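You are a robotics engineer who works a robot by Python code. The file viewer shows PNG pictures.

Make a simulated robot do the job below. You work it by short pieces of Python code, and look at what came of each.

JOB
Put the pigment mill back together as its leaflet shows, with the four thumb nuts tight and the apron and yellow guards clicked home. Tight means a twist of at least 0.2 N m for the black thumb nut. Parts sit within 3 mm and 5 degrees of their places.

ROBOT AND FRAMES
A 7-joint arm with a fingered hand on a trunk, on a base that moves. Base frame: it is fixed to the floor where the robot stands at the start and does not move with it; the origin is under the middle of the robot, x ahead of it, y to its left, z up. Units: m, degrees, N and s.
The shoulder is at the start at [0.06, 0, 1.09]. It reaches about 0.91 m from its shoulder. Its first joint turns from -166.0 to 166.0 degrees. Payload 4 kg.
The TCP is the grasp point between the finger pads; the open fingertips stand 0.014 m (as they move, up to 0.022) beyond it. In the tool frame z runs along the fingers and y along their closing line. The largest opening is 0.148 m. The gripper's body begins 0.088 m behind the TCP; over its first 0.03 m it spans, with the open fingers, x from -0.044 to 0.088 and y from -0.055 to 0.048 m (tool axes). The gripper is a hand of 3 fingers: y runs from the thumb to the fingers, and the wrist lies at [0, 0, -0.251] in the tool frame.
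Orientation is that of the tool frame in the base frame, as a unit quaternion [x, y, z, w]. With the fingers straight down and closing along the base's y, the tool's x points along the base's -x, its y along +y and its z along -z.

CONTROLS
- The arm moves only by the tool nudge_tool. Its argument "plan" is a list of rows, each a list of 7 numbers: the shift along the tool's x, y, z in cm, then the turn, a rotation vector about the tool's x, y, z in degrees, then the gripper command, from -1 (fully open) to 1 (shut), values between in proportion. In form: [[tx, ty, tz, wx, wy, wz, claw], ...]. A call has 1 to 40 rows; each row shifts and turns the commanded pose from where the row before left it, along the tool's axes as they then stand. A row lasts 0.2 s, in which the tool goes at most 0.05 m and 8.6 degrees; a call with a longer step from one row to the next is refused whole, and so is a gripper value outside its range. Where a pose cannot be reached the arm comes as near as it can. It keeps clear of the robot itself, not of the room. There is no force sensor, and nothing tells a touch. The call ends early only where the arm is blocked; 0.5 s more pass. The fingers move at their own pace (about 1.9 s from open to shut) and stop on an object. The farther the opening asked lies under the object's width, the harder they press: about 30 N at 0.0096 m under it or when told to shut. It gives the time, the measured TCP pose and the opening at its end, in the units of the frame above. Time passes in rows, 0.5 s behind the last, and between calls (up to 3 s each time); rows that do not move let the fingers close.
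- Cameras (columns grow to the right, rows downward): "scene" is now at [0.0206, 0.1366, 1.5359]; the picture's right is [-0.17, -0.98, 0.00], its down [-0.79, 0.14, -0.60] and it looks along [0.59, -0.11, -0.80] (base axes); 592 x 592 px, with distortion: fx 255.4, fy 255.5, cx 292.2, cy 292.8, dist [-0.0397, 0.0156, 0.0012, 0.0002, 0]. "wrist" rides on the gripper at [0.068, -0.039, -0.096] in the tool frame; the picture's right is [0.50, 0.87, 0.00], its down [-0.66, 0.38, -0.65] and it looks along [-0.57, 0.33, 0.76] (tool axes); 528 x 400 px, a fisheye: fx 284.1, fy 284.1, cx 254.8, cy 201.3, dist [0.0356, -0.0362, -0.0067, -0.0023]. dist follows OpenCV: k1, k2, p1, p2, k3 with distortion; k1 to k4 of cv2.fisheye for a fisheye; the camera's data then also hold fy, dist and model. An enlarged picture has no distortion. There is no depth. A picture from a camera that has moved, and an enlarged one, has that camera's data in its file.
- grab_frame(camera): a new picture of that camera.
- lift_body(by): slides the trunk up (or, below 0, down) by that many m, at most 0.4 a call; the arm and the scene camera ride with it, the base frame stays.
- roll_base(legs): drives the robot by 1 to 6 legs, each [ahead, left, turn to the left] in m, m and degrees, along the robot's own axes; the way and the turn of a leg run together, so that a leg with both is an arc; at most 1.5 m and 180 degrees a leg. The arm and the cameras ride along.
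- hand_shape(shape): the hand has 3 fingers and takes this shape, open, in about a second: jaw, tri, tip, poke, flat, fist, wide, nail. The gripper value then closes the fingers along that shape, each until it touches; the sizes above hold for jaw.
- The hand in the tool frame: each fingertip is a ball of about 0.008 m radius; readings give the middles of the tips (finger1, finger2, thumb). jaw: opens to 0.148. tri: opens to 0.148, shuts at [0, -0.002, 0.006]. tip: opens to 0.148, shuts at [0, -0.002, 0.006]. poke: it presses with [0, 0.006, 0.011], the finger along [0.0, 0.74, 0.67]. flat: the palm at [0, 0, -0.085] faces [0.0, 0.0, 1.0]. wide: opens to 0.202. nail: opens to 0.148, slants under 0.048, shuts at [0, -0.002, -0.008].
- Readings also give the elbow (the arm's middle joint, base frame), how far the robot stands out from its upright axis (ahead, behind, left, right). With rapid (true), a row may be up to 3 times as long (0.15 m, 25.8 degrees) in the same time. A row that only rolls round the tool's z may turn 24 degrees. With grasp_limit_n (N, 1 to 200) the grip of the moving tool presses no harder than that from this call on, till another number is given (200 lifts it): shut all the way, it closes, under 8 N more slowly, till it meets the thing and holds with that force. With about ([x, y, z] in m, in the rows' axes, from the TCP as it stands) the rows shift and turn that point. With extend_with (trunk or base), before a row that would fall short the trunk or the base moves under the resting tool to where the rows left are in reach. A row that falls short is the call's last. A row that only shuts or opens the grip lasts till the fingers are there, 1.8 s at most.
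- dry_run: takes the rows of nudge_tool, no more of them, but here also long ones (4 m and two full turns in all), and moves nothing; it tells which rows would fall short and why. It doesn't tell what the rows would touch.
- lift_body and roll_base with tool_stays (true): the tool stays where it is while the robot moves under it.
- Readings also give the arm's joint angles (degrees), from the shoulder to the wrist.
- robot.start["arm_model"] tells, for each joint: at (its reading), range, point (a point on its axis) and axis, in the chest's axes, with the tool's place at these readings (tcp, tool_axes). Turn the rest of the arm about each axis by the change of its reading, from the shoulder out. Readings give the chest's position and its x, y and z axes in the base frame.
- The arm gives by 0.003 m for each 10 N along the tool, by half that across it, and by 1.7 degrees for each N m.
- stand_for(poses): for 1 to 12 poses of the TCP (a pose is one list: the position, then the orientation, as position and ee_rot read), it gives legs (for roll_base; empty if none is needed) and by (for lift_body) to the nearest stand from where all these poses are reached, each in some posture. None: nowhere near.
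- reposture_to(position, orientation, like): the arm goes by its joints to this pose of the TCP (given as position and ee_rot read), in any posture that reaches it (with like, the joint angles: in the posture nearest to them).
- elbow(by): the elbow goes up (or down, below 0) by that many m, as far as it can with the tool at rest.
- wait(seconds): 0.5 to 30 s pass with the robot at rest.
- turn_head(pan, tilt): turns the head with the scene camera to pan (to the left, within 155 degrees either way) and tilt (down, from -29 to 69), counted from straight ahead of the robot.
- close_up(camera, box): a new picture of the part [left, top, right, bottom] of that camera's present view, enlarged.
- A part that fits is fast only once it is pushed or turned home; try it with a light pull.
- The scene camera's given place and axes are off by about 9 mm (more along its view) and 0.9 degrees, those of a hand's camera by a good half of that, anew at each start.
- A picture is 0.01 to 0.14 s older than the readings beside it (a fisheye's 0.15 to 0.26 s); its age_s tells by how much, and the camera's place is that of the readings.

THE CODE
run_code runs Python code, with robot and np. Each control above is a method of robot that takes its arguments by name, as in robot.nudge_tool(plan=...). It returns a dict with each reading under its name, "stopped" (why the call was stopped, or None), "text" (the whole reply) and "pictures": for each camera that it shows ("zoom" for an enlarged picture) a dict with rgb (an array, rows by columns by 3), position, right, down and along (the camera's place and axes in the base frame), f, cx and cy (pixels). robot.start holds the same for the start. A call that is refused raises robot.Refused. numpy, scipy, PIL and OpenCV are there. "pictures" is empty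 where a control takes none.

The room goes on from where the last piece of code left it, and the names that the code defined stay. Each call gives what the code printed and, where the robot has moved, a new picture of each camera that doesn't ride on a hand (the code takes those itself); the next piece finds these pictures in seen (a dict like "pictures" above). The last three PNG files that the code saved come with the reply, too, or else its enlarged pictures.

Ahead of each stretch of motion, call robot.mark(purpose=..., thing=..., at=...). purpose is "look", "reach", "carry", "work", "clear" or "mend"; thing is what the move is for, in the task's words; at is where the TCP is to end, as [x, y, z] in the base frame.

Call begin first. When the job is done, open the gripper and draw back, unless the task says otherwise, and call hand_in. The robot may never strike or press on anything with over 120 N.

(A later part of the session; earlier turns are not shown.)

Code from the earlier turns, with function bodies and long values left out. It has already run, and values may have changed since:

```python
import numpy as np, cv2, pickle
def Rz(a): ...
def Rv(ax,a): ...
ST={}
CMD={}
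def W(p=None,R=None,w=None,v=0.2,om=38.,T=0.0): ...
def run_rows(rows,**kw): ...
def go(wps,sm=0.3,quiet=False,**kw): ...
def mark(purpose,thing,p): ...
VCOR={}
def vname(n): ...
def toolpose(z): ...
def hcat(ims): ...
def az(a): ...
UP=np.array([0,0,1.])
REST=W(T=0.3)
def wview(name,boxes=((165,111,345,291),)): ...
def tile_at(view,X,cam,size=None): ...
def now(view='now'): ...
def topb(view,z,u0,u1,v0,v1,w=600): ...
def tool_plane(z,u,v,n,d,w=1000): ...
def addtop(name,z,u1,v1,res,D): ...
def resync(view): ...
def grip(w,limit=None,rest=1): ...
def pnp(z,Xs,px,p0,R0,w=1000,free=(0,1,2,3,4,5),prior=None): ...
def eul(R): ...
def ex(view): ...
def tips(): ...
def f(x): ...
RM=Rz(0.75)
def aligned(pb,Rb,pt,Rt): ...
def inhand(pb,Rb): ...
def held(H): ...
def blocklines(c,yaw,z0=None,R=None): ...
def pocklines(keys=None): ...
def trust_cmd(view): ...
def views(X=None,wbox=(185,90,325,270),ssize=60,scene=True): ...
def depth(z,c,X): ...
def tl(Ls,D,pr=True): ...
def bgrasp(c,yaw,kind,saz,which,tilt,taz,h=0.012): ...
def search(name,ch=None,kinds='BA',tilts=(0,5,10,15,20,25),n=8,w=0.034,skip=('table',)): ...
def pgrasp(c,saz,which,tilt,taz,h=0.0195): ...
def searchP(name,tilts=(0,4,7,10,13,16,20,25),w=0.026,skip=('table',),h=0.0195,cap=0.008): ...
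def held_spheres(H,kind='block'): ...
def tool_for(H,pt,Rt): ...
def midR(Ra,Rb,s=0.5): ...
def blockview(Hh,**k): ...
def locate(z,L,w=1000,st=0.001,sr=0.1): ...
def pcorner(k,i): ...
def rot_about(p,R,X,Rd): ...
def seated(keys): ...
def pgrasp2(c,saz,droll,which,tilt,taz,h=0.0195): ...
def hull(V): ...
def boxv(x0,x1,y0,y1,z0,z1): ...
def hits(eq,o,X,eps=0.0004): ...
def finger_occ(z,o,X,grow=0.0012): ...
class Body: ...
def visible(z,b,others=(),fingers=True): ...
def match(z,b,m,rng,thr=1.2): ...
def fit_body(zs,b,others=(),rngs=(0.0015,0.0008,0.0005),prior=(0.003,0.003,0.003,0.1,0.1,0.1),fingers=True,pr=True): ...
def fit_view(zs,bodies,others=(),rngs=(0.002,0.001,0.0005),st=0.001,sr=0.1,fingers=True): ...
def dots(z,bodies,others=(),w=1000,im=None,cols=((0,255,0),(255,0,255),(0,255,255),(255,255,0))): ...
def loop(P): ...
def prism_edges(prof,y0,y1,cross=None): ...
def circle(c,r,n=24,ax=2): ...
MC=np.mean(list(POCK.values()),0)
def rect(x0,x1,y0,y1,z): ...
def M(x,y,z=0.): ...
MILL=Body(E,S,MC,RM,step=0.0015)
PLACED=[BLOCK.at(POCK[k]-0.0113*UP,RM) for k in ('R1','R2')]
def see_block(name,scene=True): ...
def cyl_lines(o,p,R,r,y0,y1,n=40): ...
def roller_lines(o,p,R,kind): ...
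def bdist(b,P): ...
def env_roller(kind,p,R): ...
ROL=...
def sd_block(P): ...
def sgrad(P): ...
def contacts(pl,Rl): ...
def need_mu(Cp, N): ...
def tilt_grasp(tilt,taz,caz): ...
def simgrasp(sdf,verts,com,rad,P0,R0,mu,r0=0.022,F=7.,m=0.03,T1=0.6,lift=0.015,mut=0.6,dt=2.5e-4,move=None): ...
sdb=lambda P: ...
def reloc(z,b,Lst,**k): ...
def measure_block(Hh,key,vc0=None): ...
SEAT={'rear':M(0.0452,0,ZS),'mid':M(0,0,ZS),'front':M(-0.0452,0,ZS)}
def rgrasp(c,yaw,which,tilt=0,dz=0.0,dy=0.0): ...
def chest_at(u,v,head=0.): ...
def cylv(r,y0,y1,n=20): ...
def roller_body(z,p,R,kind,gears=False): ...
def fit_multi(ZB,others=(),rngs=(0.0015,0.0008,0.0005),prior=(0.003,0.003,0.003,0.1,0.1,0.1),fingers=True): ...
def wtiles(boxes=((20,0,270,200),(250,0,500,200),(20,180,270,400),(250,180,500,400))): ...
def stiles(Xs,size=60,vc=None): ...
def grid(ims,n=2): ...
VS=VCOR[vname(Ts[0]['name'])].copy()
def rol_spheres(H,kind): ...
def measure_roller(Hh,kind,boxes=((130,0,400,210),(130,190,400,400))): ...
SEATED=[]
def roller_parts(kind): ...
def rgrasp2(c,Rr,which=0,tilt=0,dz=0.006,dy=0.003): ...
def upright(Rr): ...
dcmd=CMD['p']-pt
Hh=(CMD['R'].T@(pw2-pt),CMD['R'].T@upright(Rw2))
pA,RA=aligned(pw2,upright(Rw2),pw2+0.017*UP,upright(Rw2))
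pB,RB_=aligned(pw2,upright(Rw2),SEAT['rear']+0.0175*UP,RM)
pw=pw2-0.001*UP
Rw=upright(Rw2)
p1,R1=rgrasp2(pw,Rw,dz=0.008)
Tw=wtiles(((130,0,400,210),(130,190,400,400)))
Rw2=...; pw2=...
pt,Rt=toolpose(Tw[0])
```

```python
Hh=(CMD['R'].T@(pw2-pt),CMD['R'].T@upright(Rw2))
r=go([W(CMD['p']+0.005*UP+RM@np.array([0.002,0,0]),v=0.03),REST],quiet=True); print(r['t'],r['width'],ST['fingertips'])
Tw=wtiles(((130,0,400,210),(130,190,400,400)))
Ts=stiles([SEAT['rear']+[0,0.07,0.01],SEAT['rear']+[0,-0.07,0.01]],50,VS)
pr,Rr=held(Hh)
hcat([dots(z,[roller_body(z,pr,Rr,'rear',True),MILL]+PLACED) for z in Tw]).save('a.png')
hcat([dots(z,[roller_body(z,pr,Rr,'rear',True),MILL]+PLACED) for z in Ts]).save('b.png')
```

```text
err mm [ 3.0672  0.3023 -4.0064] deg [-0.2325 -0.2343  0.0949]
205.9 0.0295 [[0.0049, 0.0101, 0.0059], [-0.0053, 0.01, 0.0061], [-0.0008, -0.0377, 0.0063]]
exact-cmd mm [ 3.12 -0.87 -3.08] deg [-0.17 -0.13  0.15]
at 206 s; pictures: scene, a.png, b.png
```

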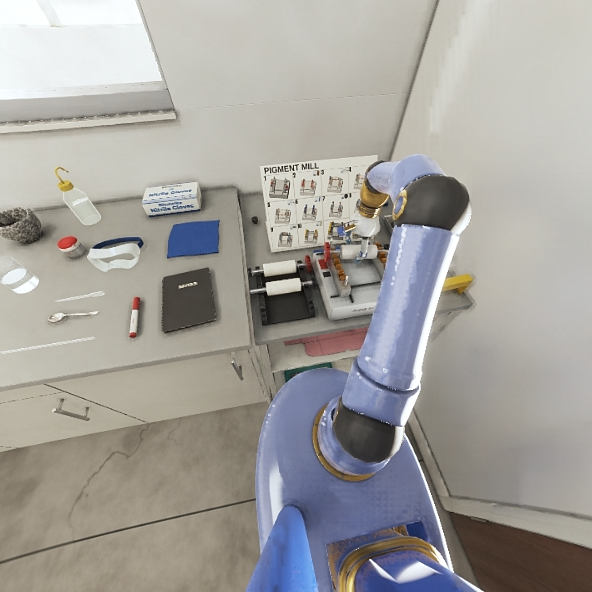

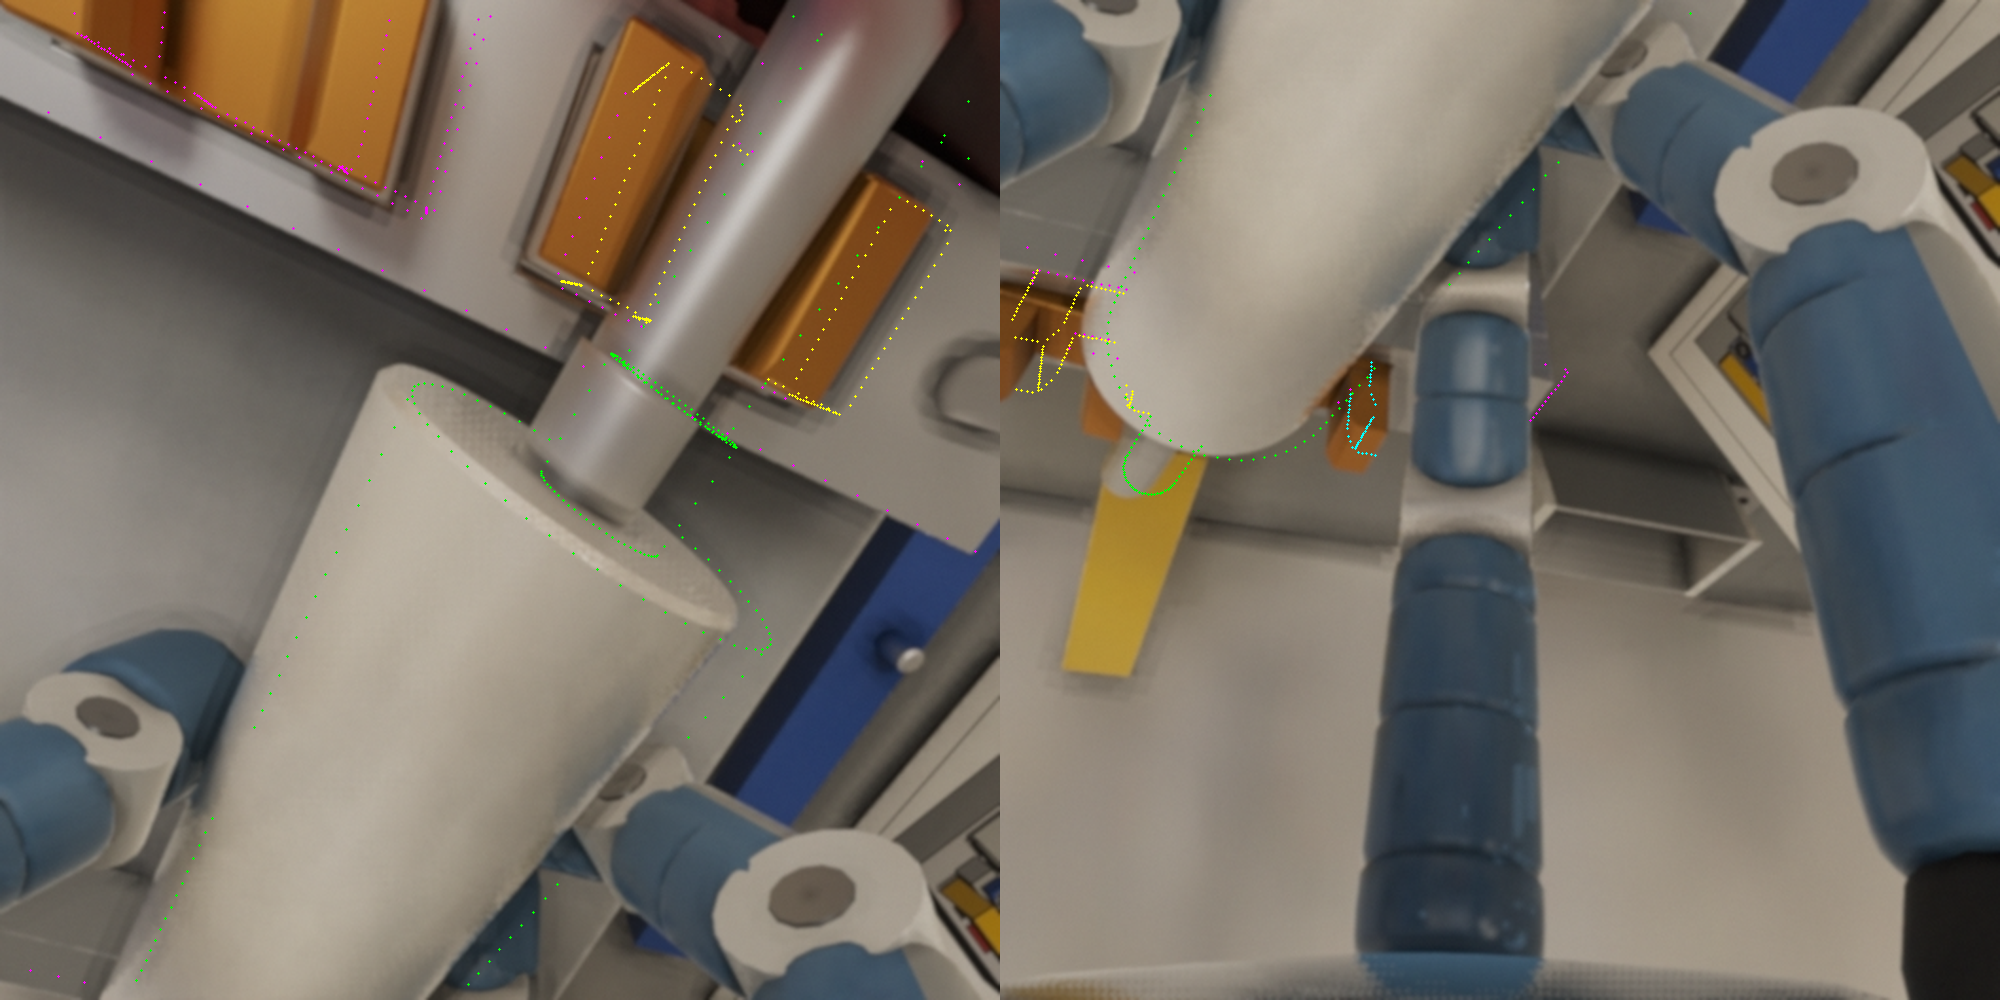

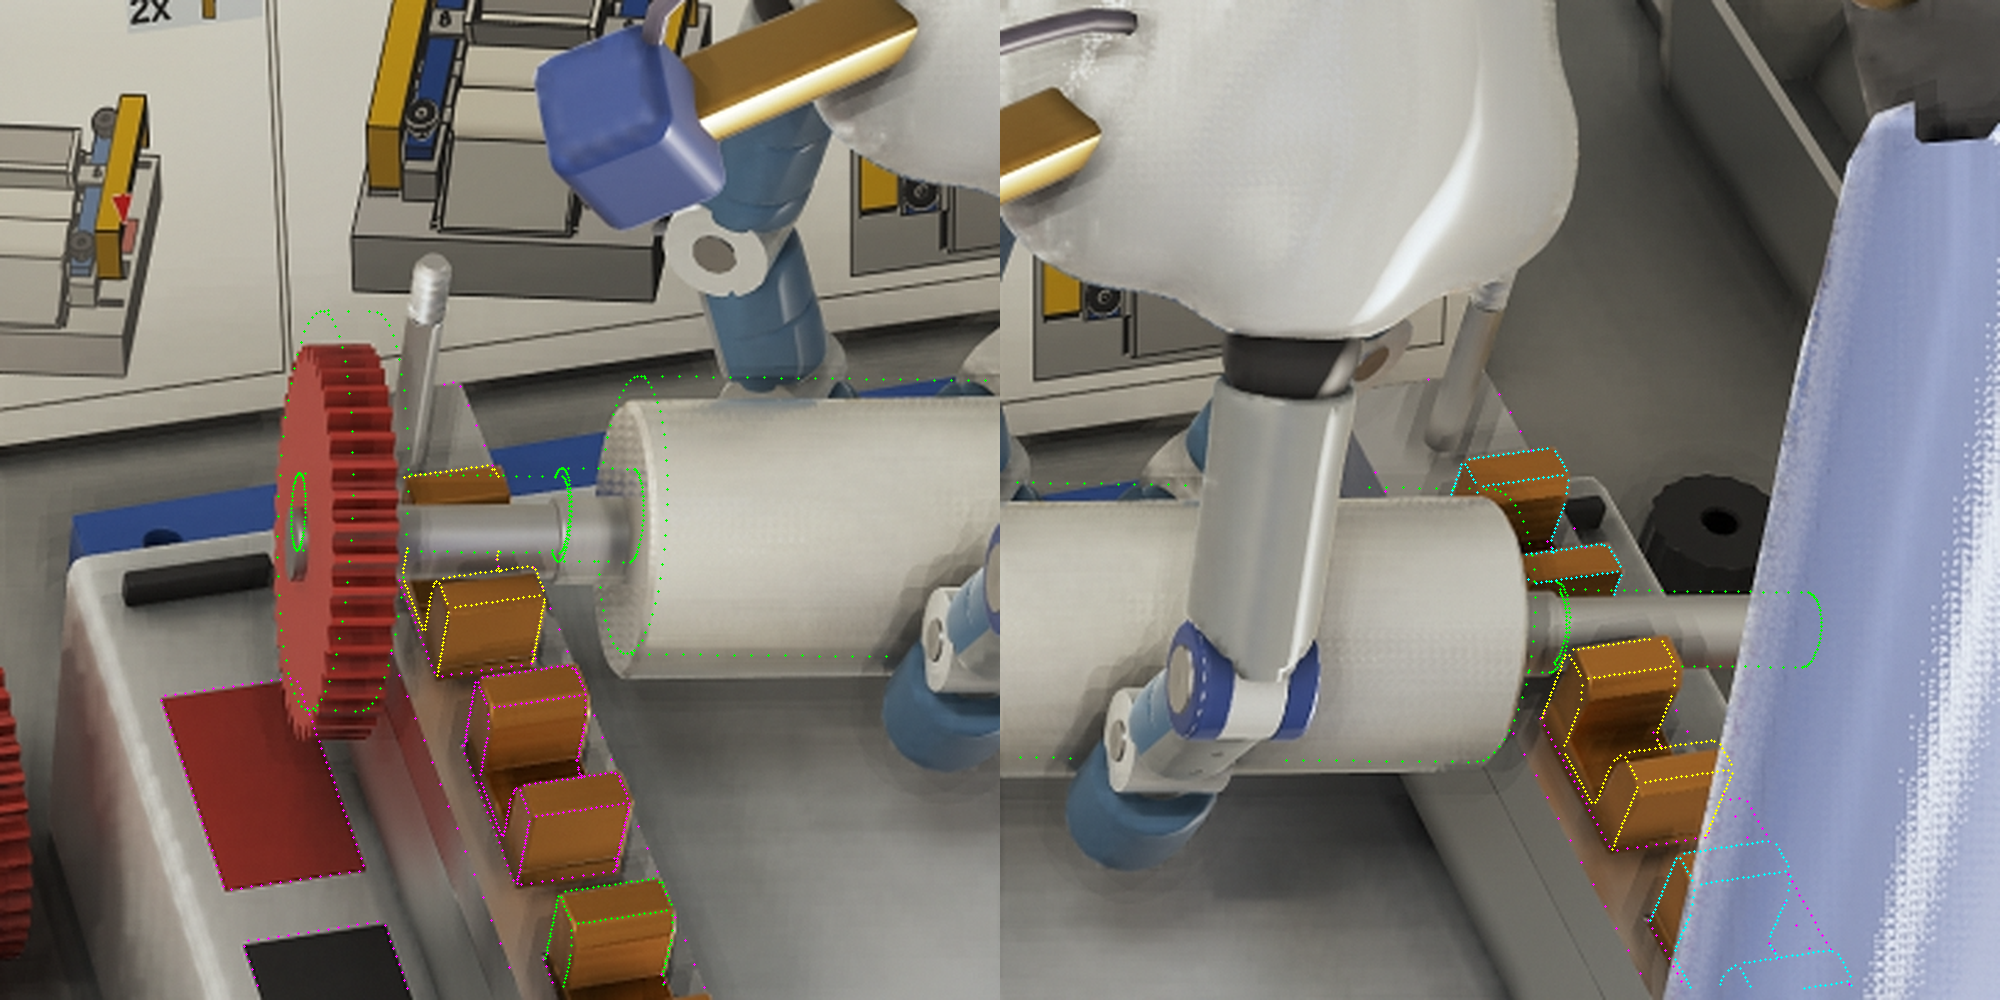

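```python
r=go([W(CMD['p']+0.011*UP,v=0.03),REST],quiet=True); print(r['t'],r['width'],ST['fingertips'])
def fit_roller_scene(kind,pr,Rr,boxes=((130,0,400,210),(130,190,400,400)),rngs=(0.006,0.004,0.002,0.001,0.0007)):
    Tw=wtiles(boxes); n=vname(Tw[0]['name']); p_,R_=now(n); VCOR[n]=np.r_[-0.0006,0.0010,0,0,0,0]
    Ts=stiles([SEAT[kind]+[0,0.07,0.01],SEAT[kind]+[0,-0.07,0.01]],50,VS); oth=[roller_body(Tw[0],*ROL[k],k) for k in SEATED]
    fit_view(Tw,[MILL]+PLACED,[roller_body(Tw[0],pr,Rr,kind)]+oth,rngs=(0.002,0.001,0.0005),st=0.002)
    for rg in (rngs[:2],rngs[2:]):
        pr,Rr=fit_multi([(z,roller_body(z,pr,Rr,kind)) for z in Tw+Ts],[MILL]+PLACED+oth,prior=(0.005,0.005,0.005,0.1,0.001,0.1),rngs=rg); Rr=upright(Rr)
    print('shaft at left / middle / right',[(1000*RM.T@(pr+y*Rr[:,1]-SEAT[kind])).round(1) for y in (0.0752,0,-0.0752)])
    hcat([dots(z,[roller_body(z,pr,Rr,kind,True),MILL]+PLACED,oth) for z in Tw]).save('a.png')
    hcat([dots(z,[roller_body(z,pr,Rr,kind,True),MILL]+PLACED,oth) for z in Ts]).save('b.png')
    return pr,Rr,Tw,Ts
pr,Rr,Tw,Ts=fit_roller_scene('rear',M(0.033,-0.002,0.022),RM@Rz(-8.3)@Rv([1,0,0],-3))
```

```text
err mm [ 0.6556  0.4868 -3.6064] deg [-0.3661 -0.052   0.2613]
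207.2 0.0301 [[0.0049, 0.0101, 0.0059], [-0.0049, 0.0102, 0.0064], [-0.0006, -0.0372, 0.0066]]
exact-cmd mm [ 0.31  0.25 -3.23] deg [-0.24 -0.09  0.23]
view w66 n 414 shift mm [ 0.78 -0.29  0.77] deg [ 0.1  -0.05 -0.18] cost 0.55
fit: n [231, 119, 292, 164] moved mm [-4.23  1.83  5.35] deg [-1.81  0.   -0.3 ] sd [0.04 0.03 0.06] [0.06 0.06 0.03] cost 0.71
fit: n [224, 113, 281, 148] moved mm [ 0.02 -0.01 -0.07] deg [-0.12  0.   -0.06] sd [0.04 0.03 0.05] [0.05 0.06 0.03] cost 0.53
shaft at left / middle / right [array([-5.1, 73.9, 14.1]), array([-16.4,  -0.1,  20.6]), array([-27.7, -74.2,  27. ])]
at 207 s; pictures: scene, a.png, b.png
```

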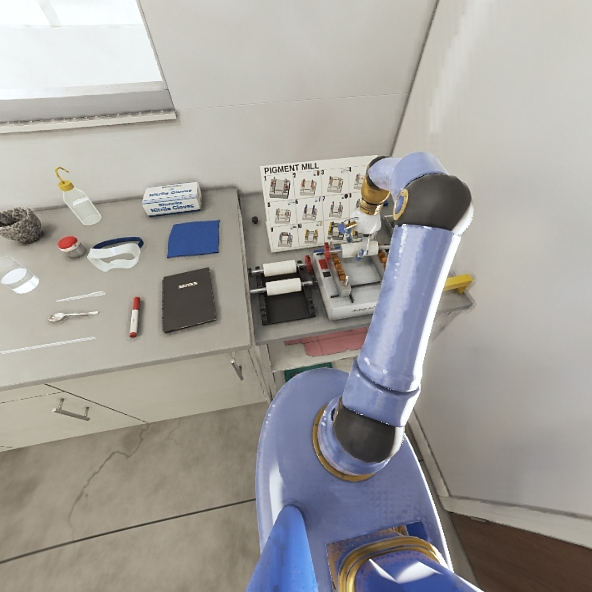

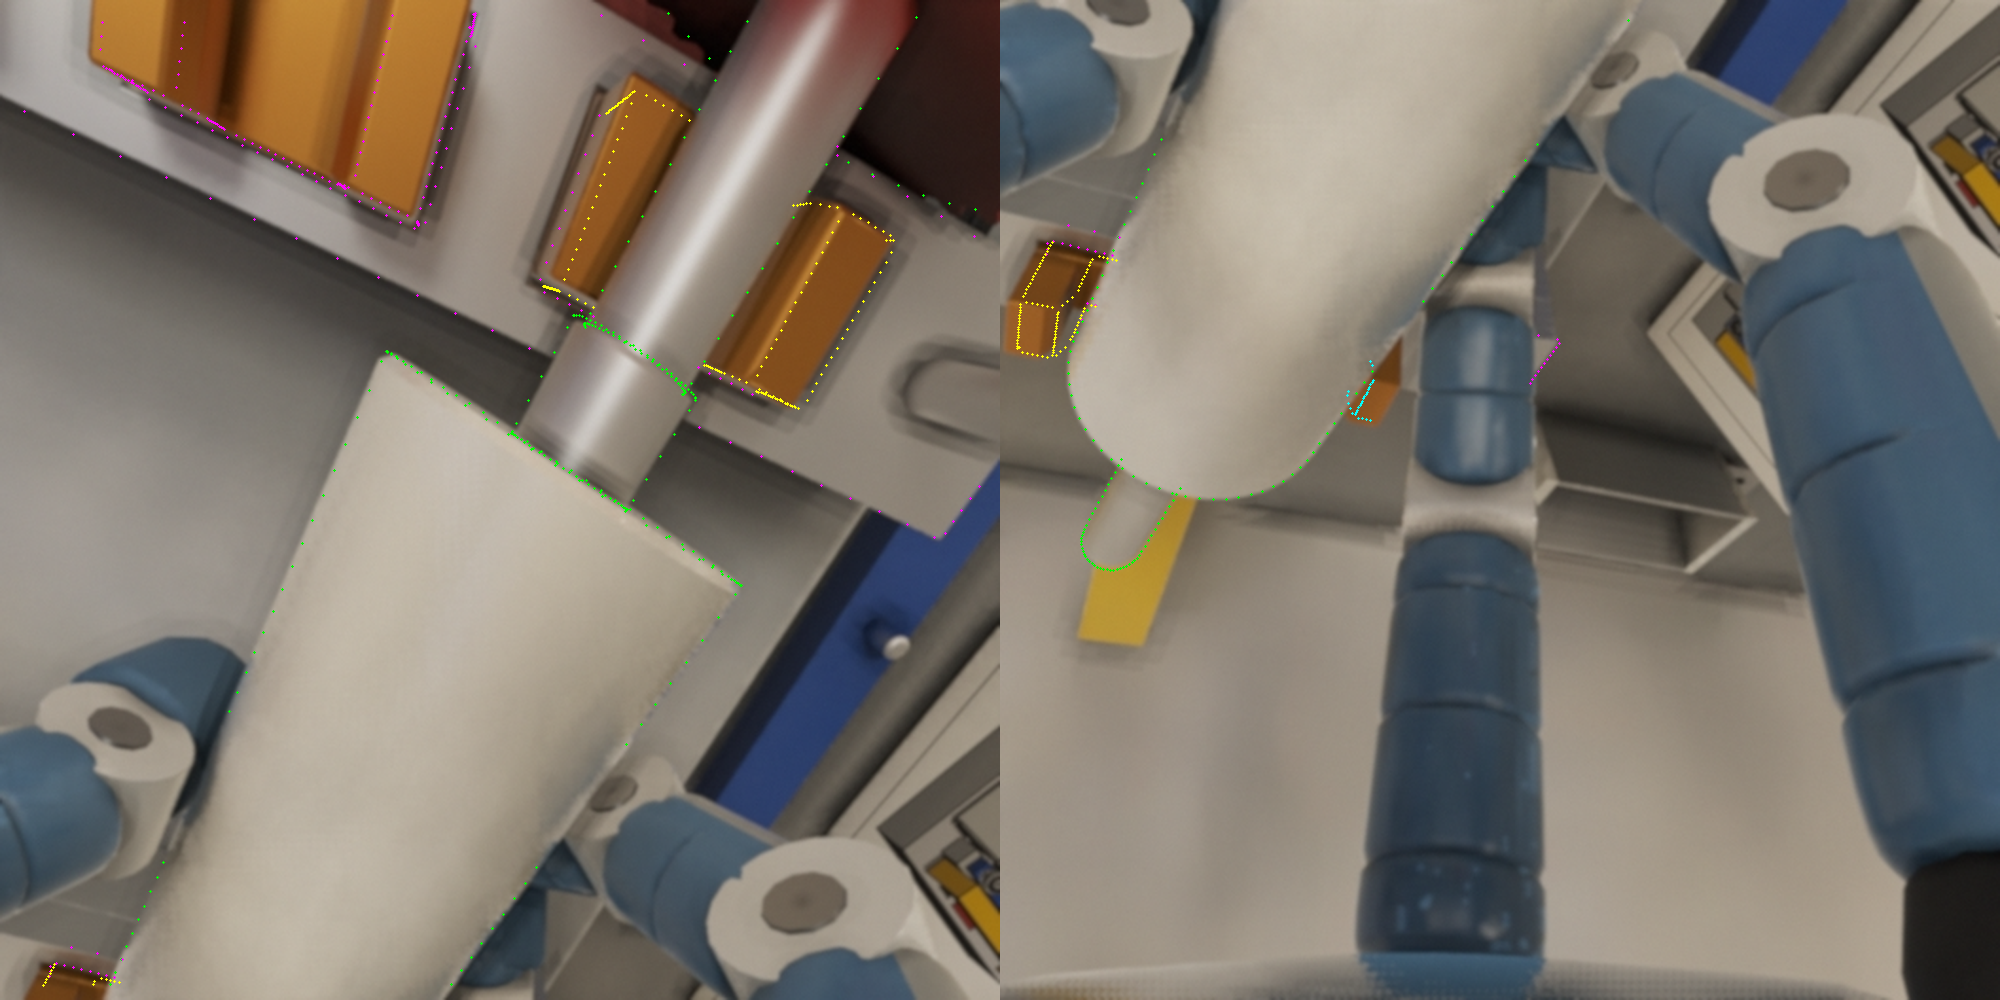

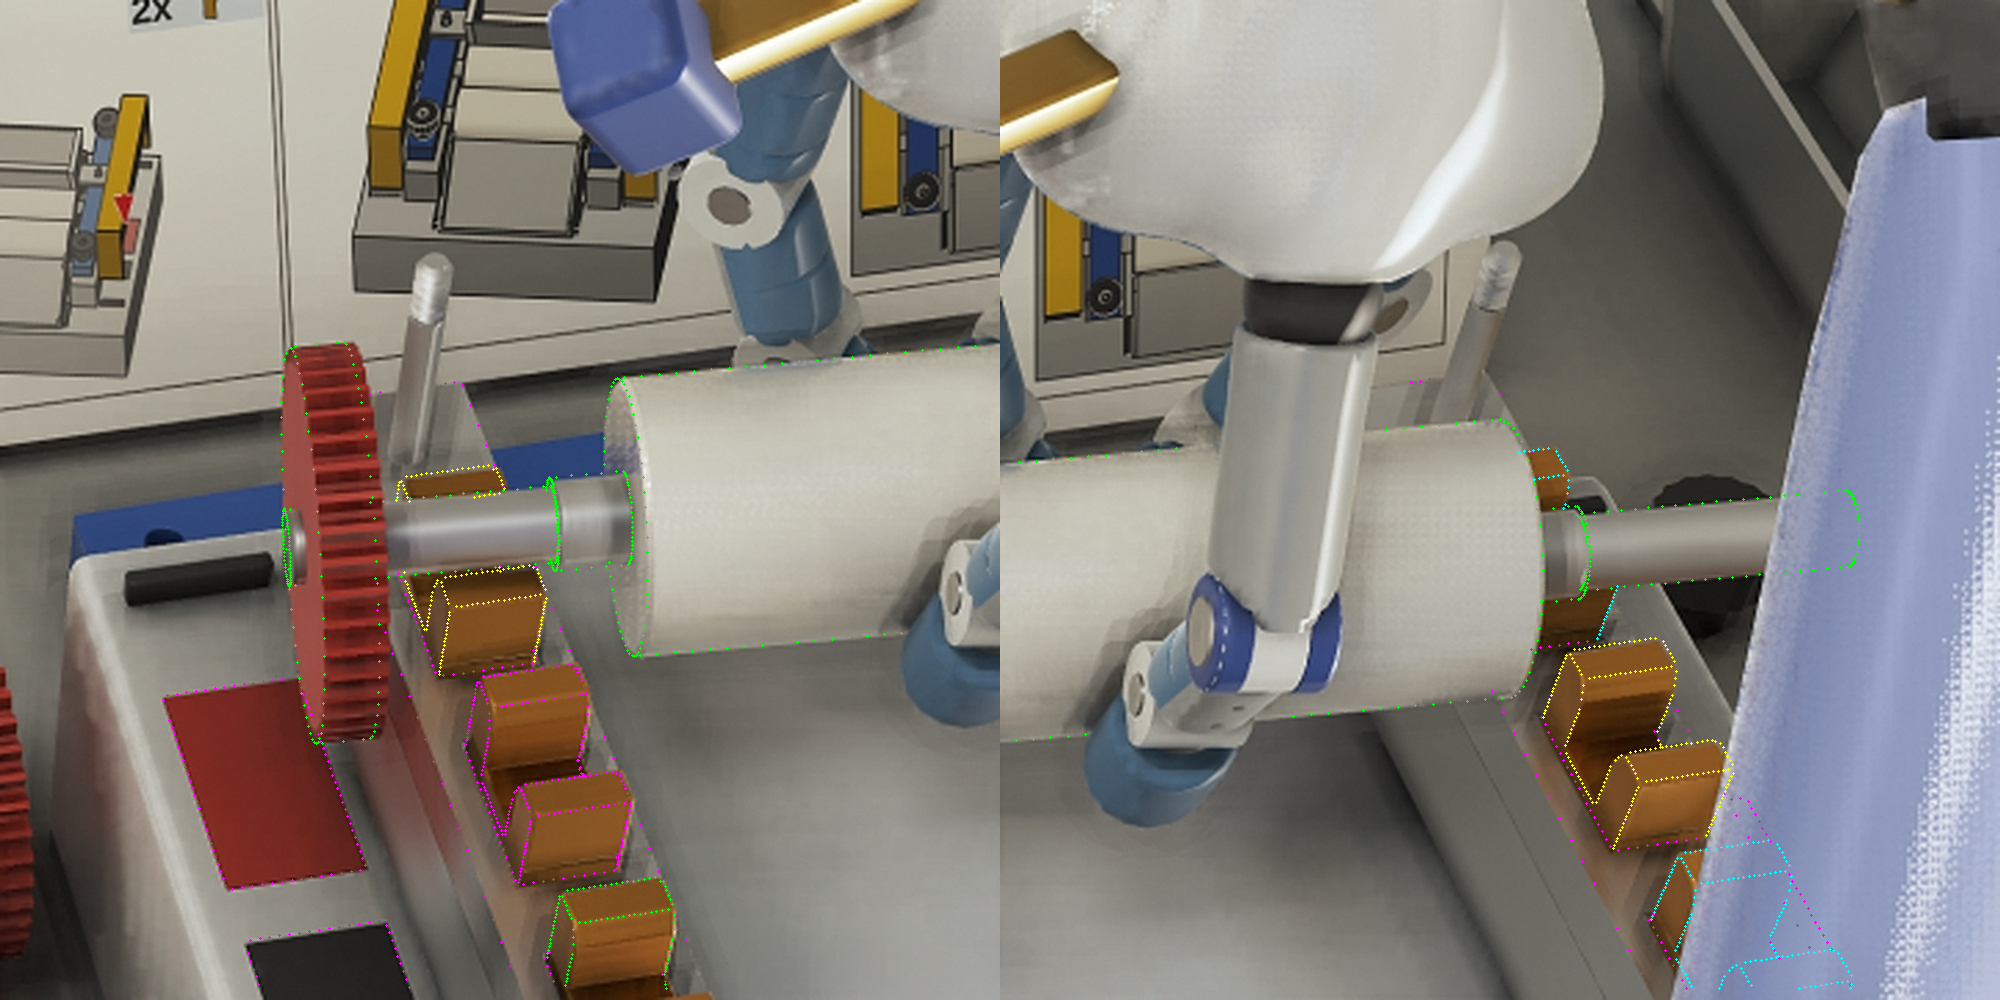

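```python
pB,RB_=aligned(pr,Rr,SEAT['rear']+0.018*UP,RM)
pA,RA=aligned(pr,Rr,SEAT['rear']+RM@np.array([-0.006,0,0.021]),midR(Rr,RM,0.65))
go([W(pA,RA,v=0.04,om=20),W(pB,RB_,v=0.03,om=20),REST],quiet=True); print(ST['fingertips'])
pr,Rr,Tw,Ts=fit_roller_scene('rear',SEAT['rear']+0.018*UP,RM@Rv([1,0,0],-1))
```

```text
err mm [-1.0893 -0.1504 -0.6331] deg [-0.1281 -0.1207  0.1372]
[[0.0049, 0.0101, 0.0059], [-0.0054, 0.0092, 0.0061], [-0.0006, -0.0372, 0.0066]]
exact-cmd mm [ 0.26  0.02 -0.53] deg [-0.17 -0.11  0.12]
view w67 n 270 shift mm [ 0.59 -0.44 -0.7 ] deg [-0.09  0.   -0.19] cost 0.47
fit: n [235, 118, 286, 181] moved mm [-0.36 -1.51  2.03] deg [ 2.66 -0.   -0.43] sd [0.04 0.02 0.05] [0.04 0.06 0.03] cost 0.68
fit: n [207, 110, 280, 177] moved mm [-0.04 -0.07  0.1 ] deg [ 0.07 -0.    0.02] sd [0.03 0.02 0.05] [0.04 0.06 0.03] cost 0.57
shaft at left / middle / right [array([ 0.1, 73.6, 22.4]), array([-0.4, -1.6, 20.1]), array([ -1. , -76.7,  17.9])]
at 209 s; pictures: scene, a.png, b.png
```

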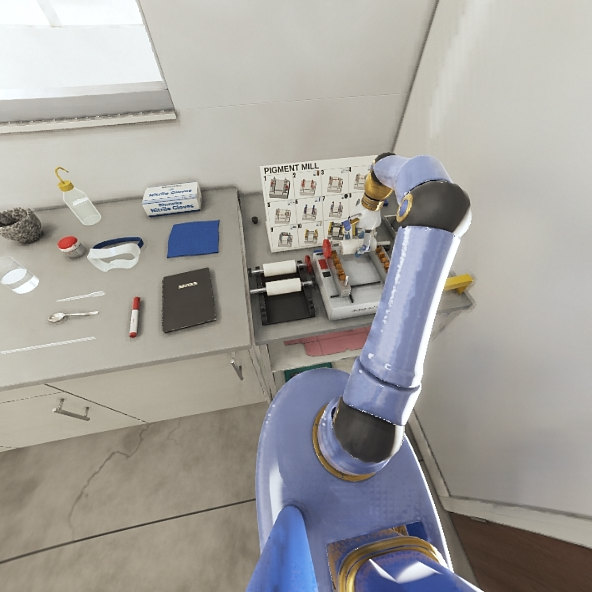

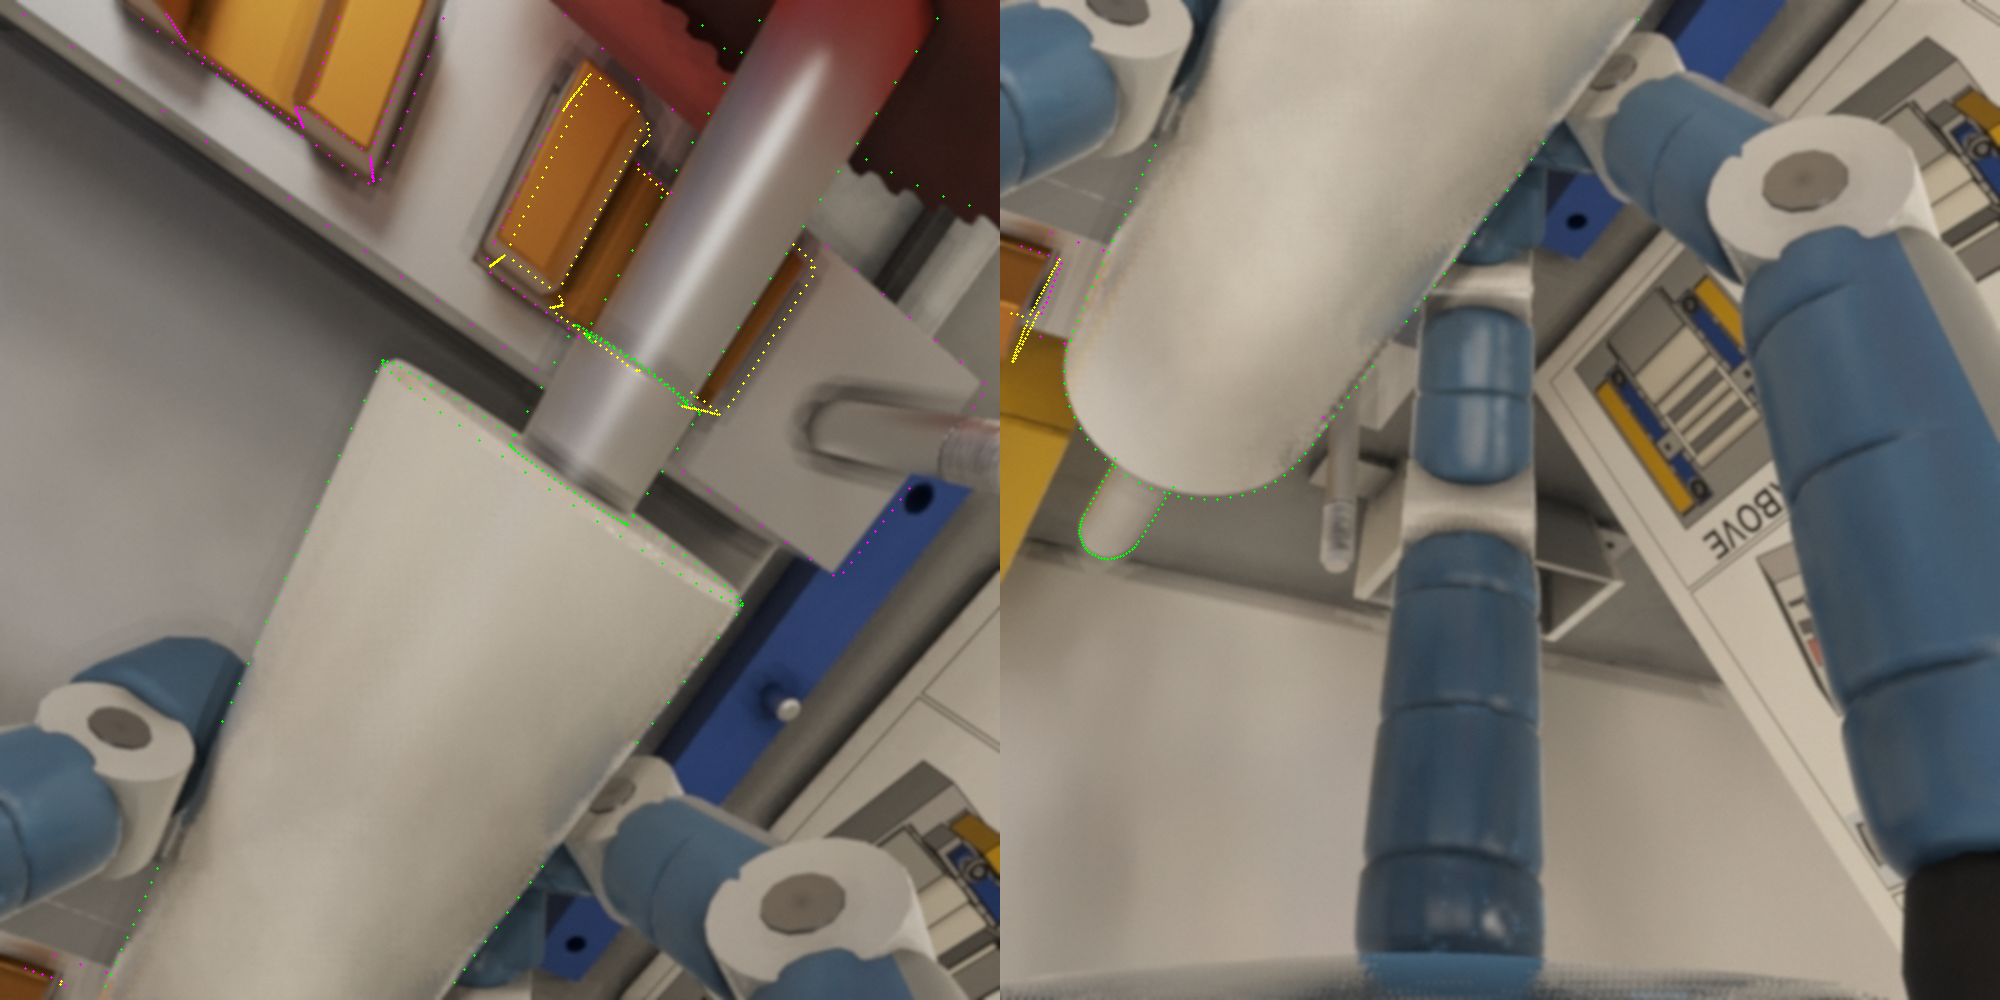

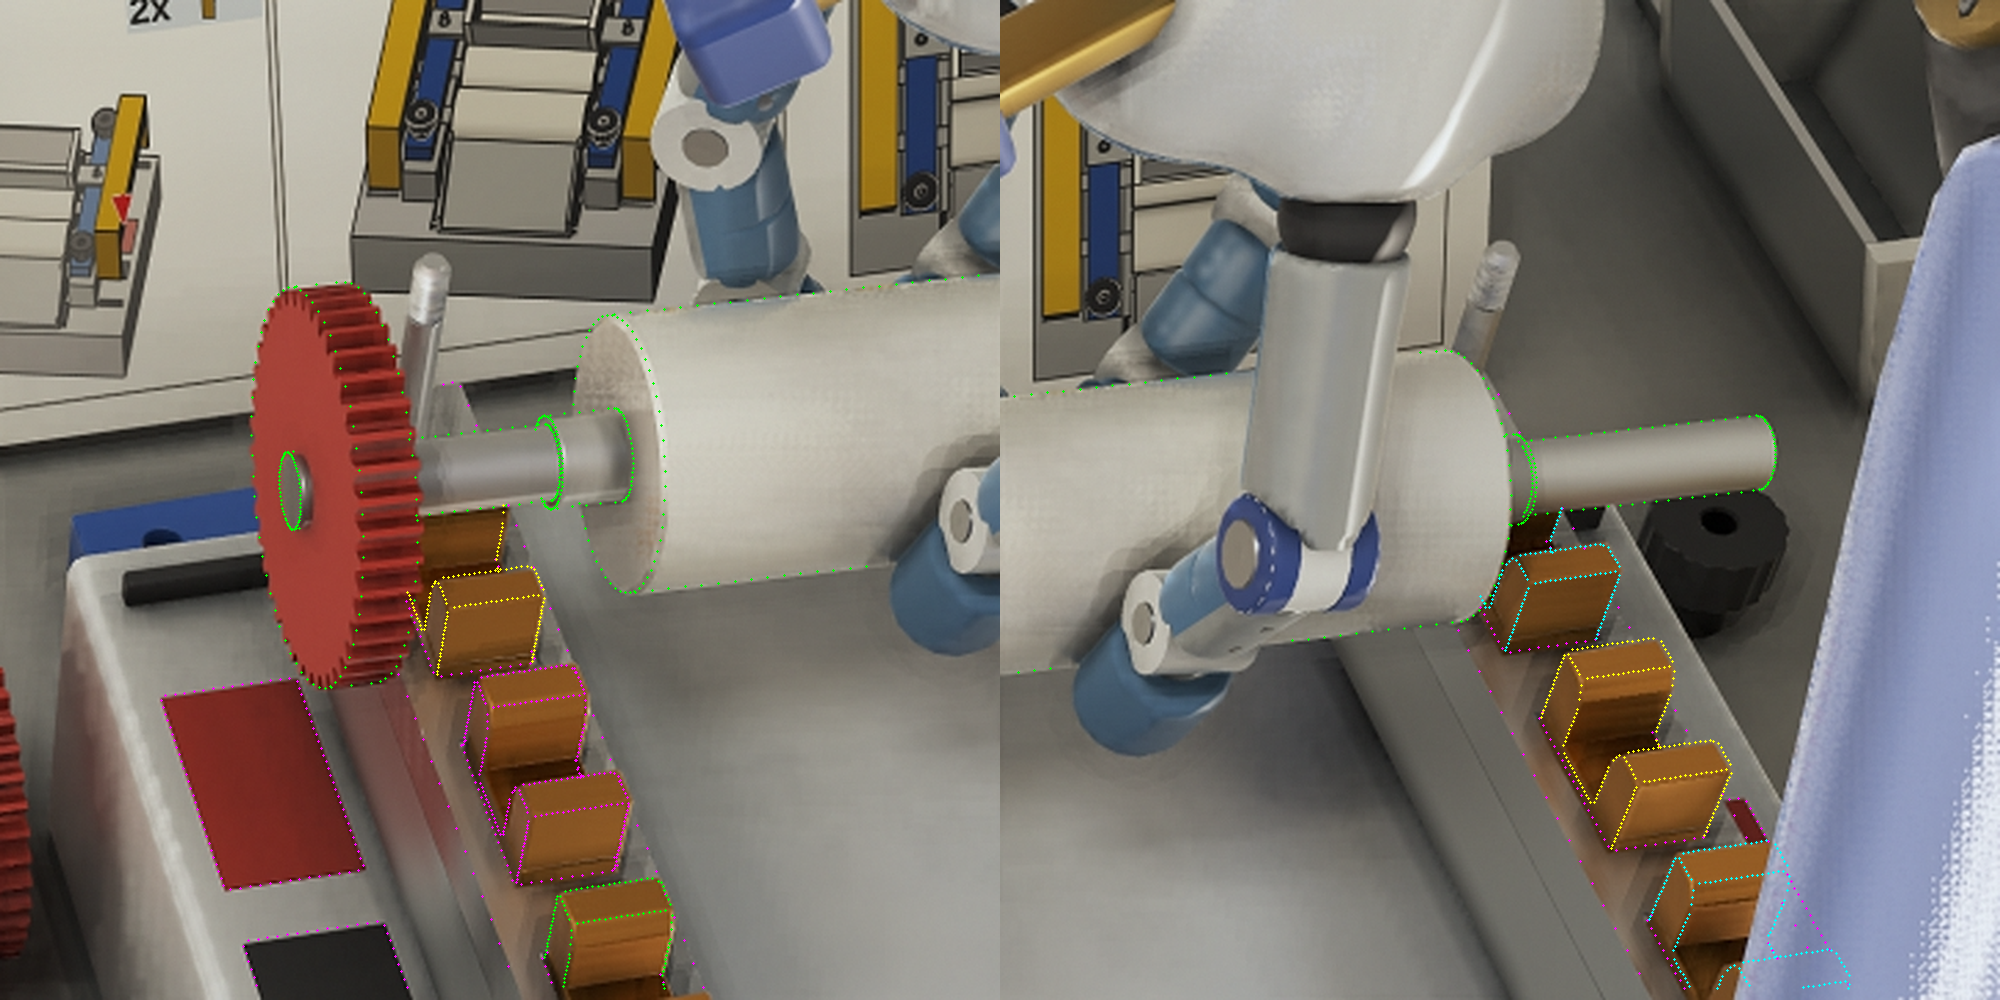

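```python
mark('carry','rear roller',CMD['p']-0.02*UP)
pA,RA=aligned(pr,Rr,SEAT['rear']+0.015*UP,RM); pB,_=aligned(pr,Rr,SEAT['rear']+0.0005*UP,RM)
go([W(pA,RA,v=0.02,om=10),W(pB,RA,v=0.025),REST],quiet=True); print(ST['fingertips'])
pr,Rr,Tw,Ts=fit_roller_scene('rear',SEAT['rear']+0.001*UP,RM,rngs=(0.003,0.002,0.001,0.0007))
```

```text
err mm [-0.5488  0.3067  0.2305] deg [0.1408 0.003  0.1319]
[[0.0049, 0.0101, 0.0059], [-0.0054, 0.0092, 0.0061], [-0.0006, -0.0372, 0.0066]]
exact-cmd mm [ 0.26  0.92 -1.26] deg [0.3  0.03 0.27]
view w68 n 292 shift mm [ 0.42 -0.3   0.48] deg [-0.13  0.04  0.22] cost 0.53
fit: n [201, 125, 253, 167] moved mm [-0.24 -0.07  0.48] deg [ 0.49 -0.    0.51] sd [0.05 0.05 0.08] [0.06 0.06 0.04] cost 0.72
fit: n [144, 94, 250, 161] moved mm [ 0.01 -0.13 -0.02] deg [-0.12  0.   -0.06] sd [0.04 0.03 0.06] [0.05 0.06 0.04] cost 0.53
shaft at left / middle / right [array([-0.8, 75. ,  1.9]), array([-0.2, -0.2,  1.5]), array([  0.4, -75.4,   1. ])]
at 211 s; pictures: scene, a.png, b.png
```

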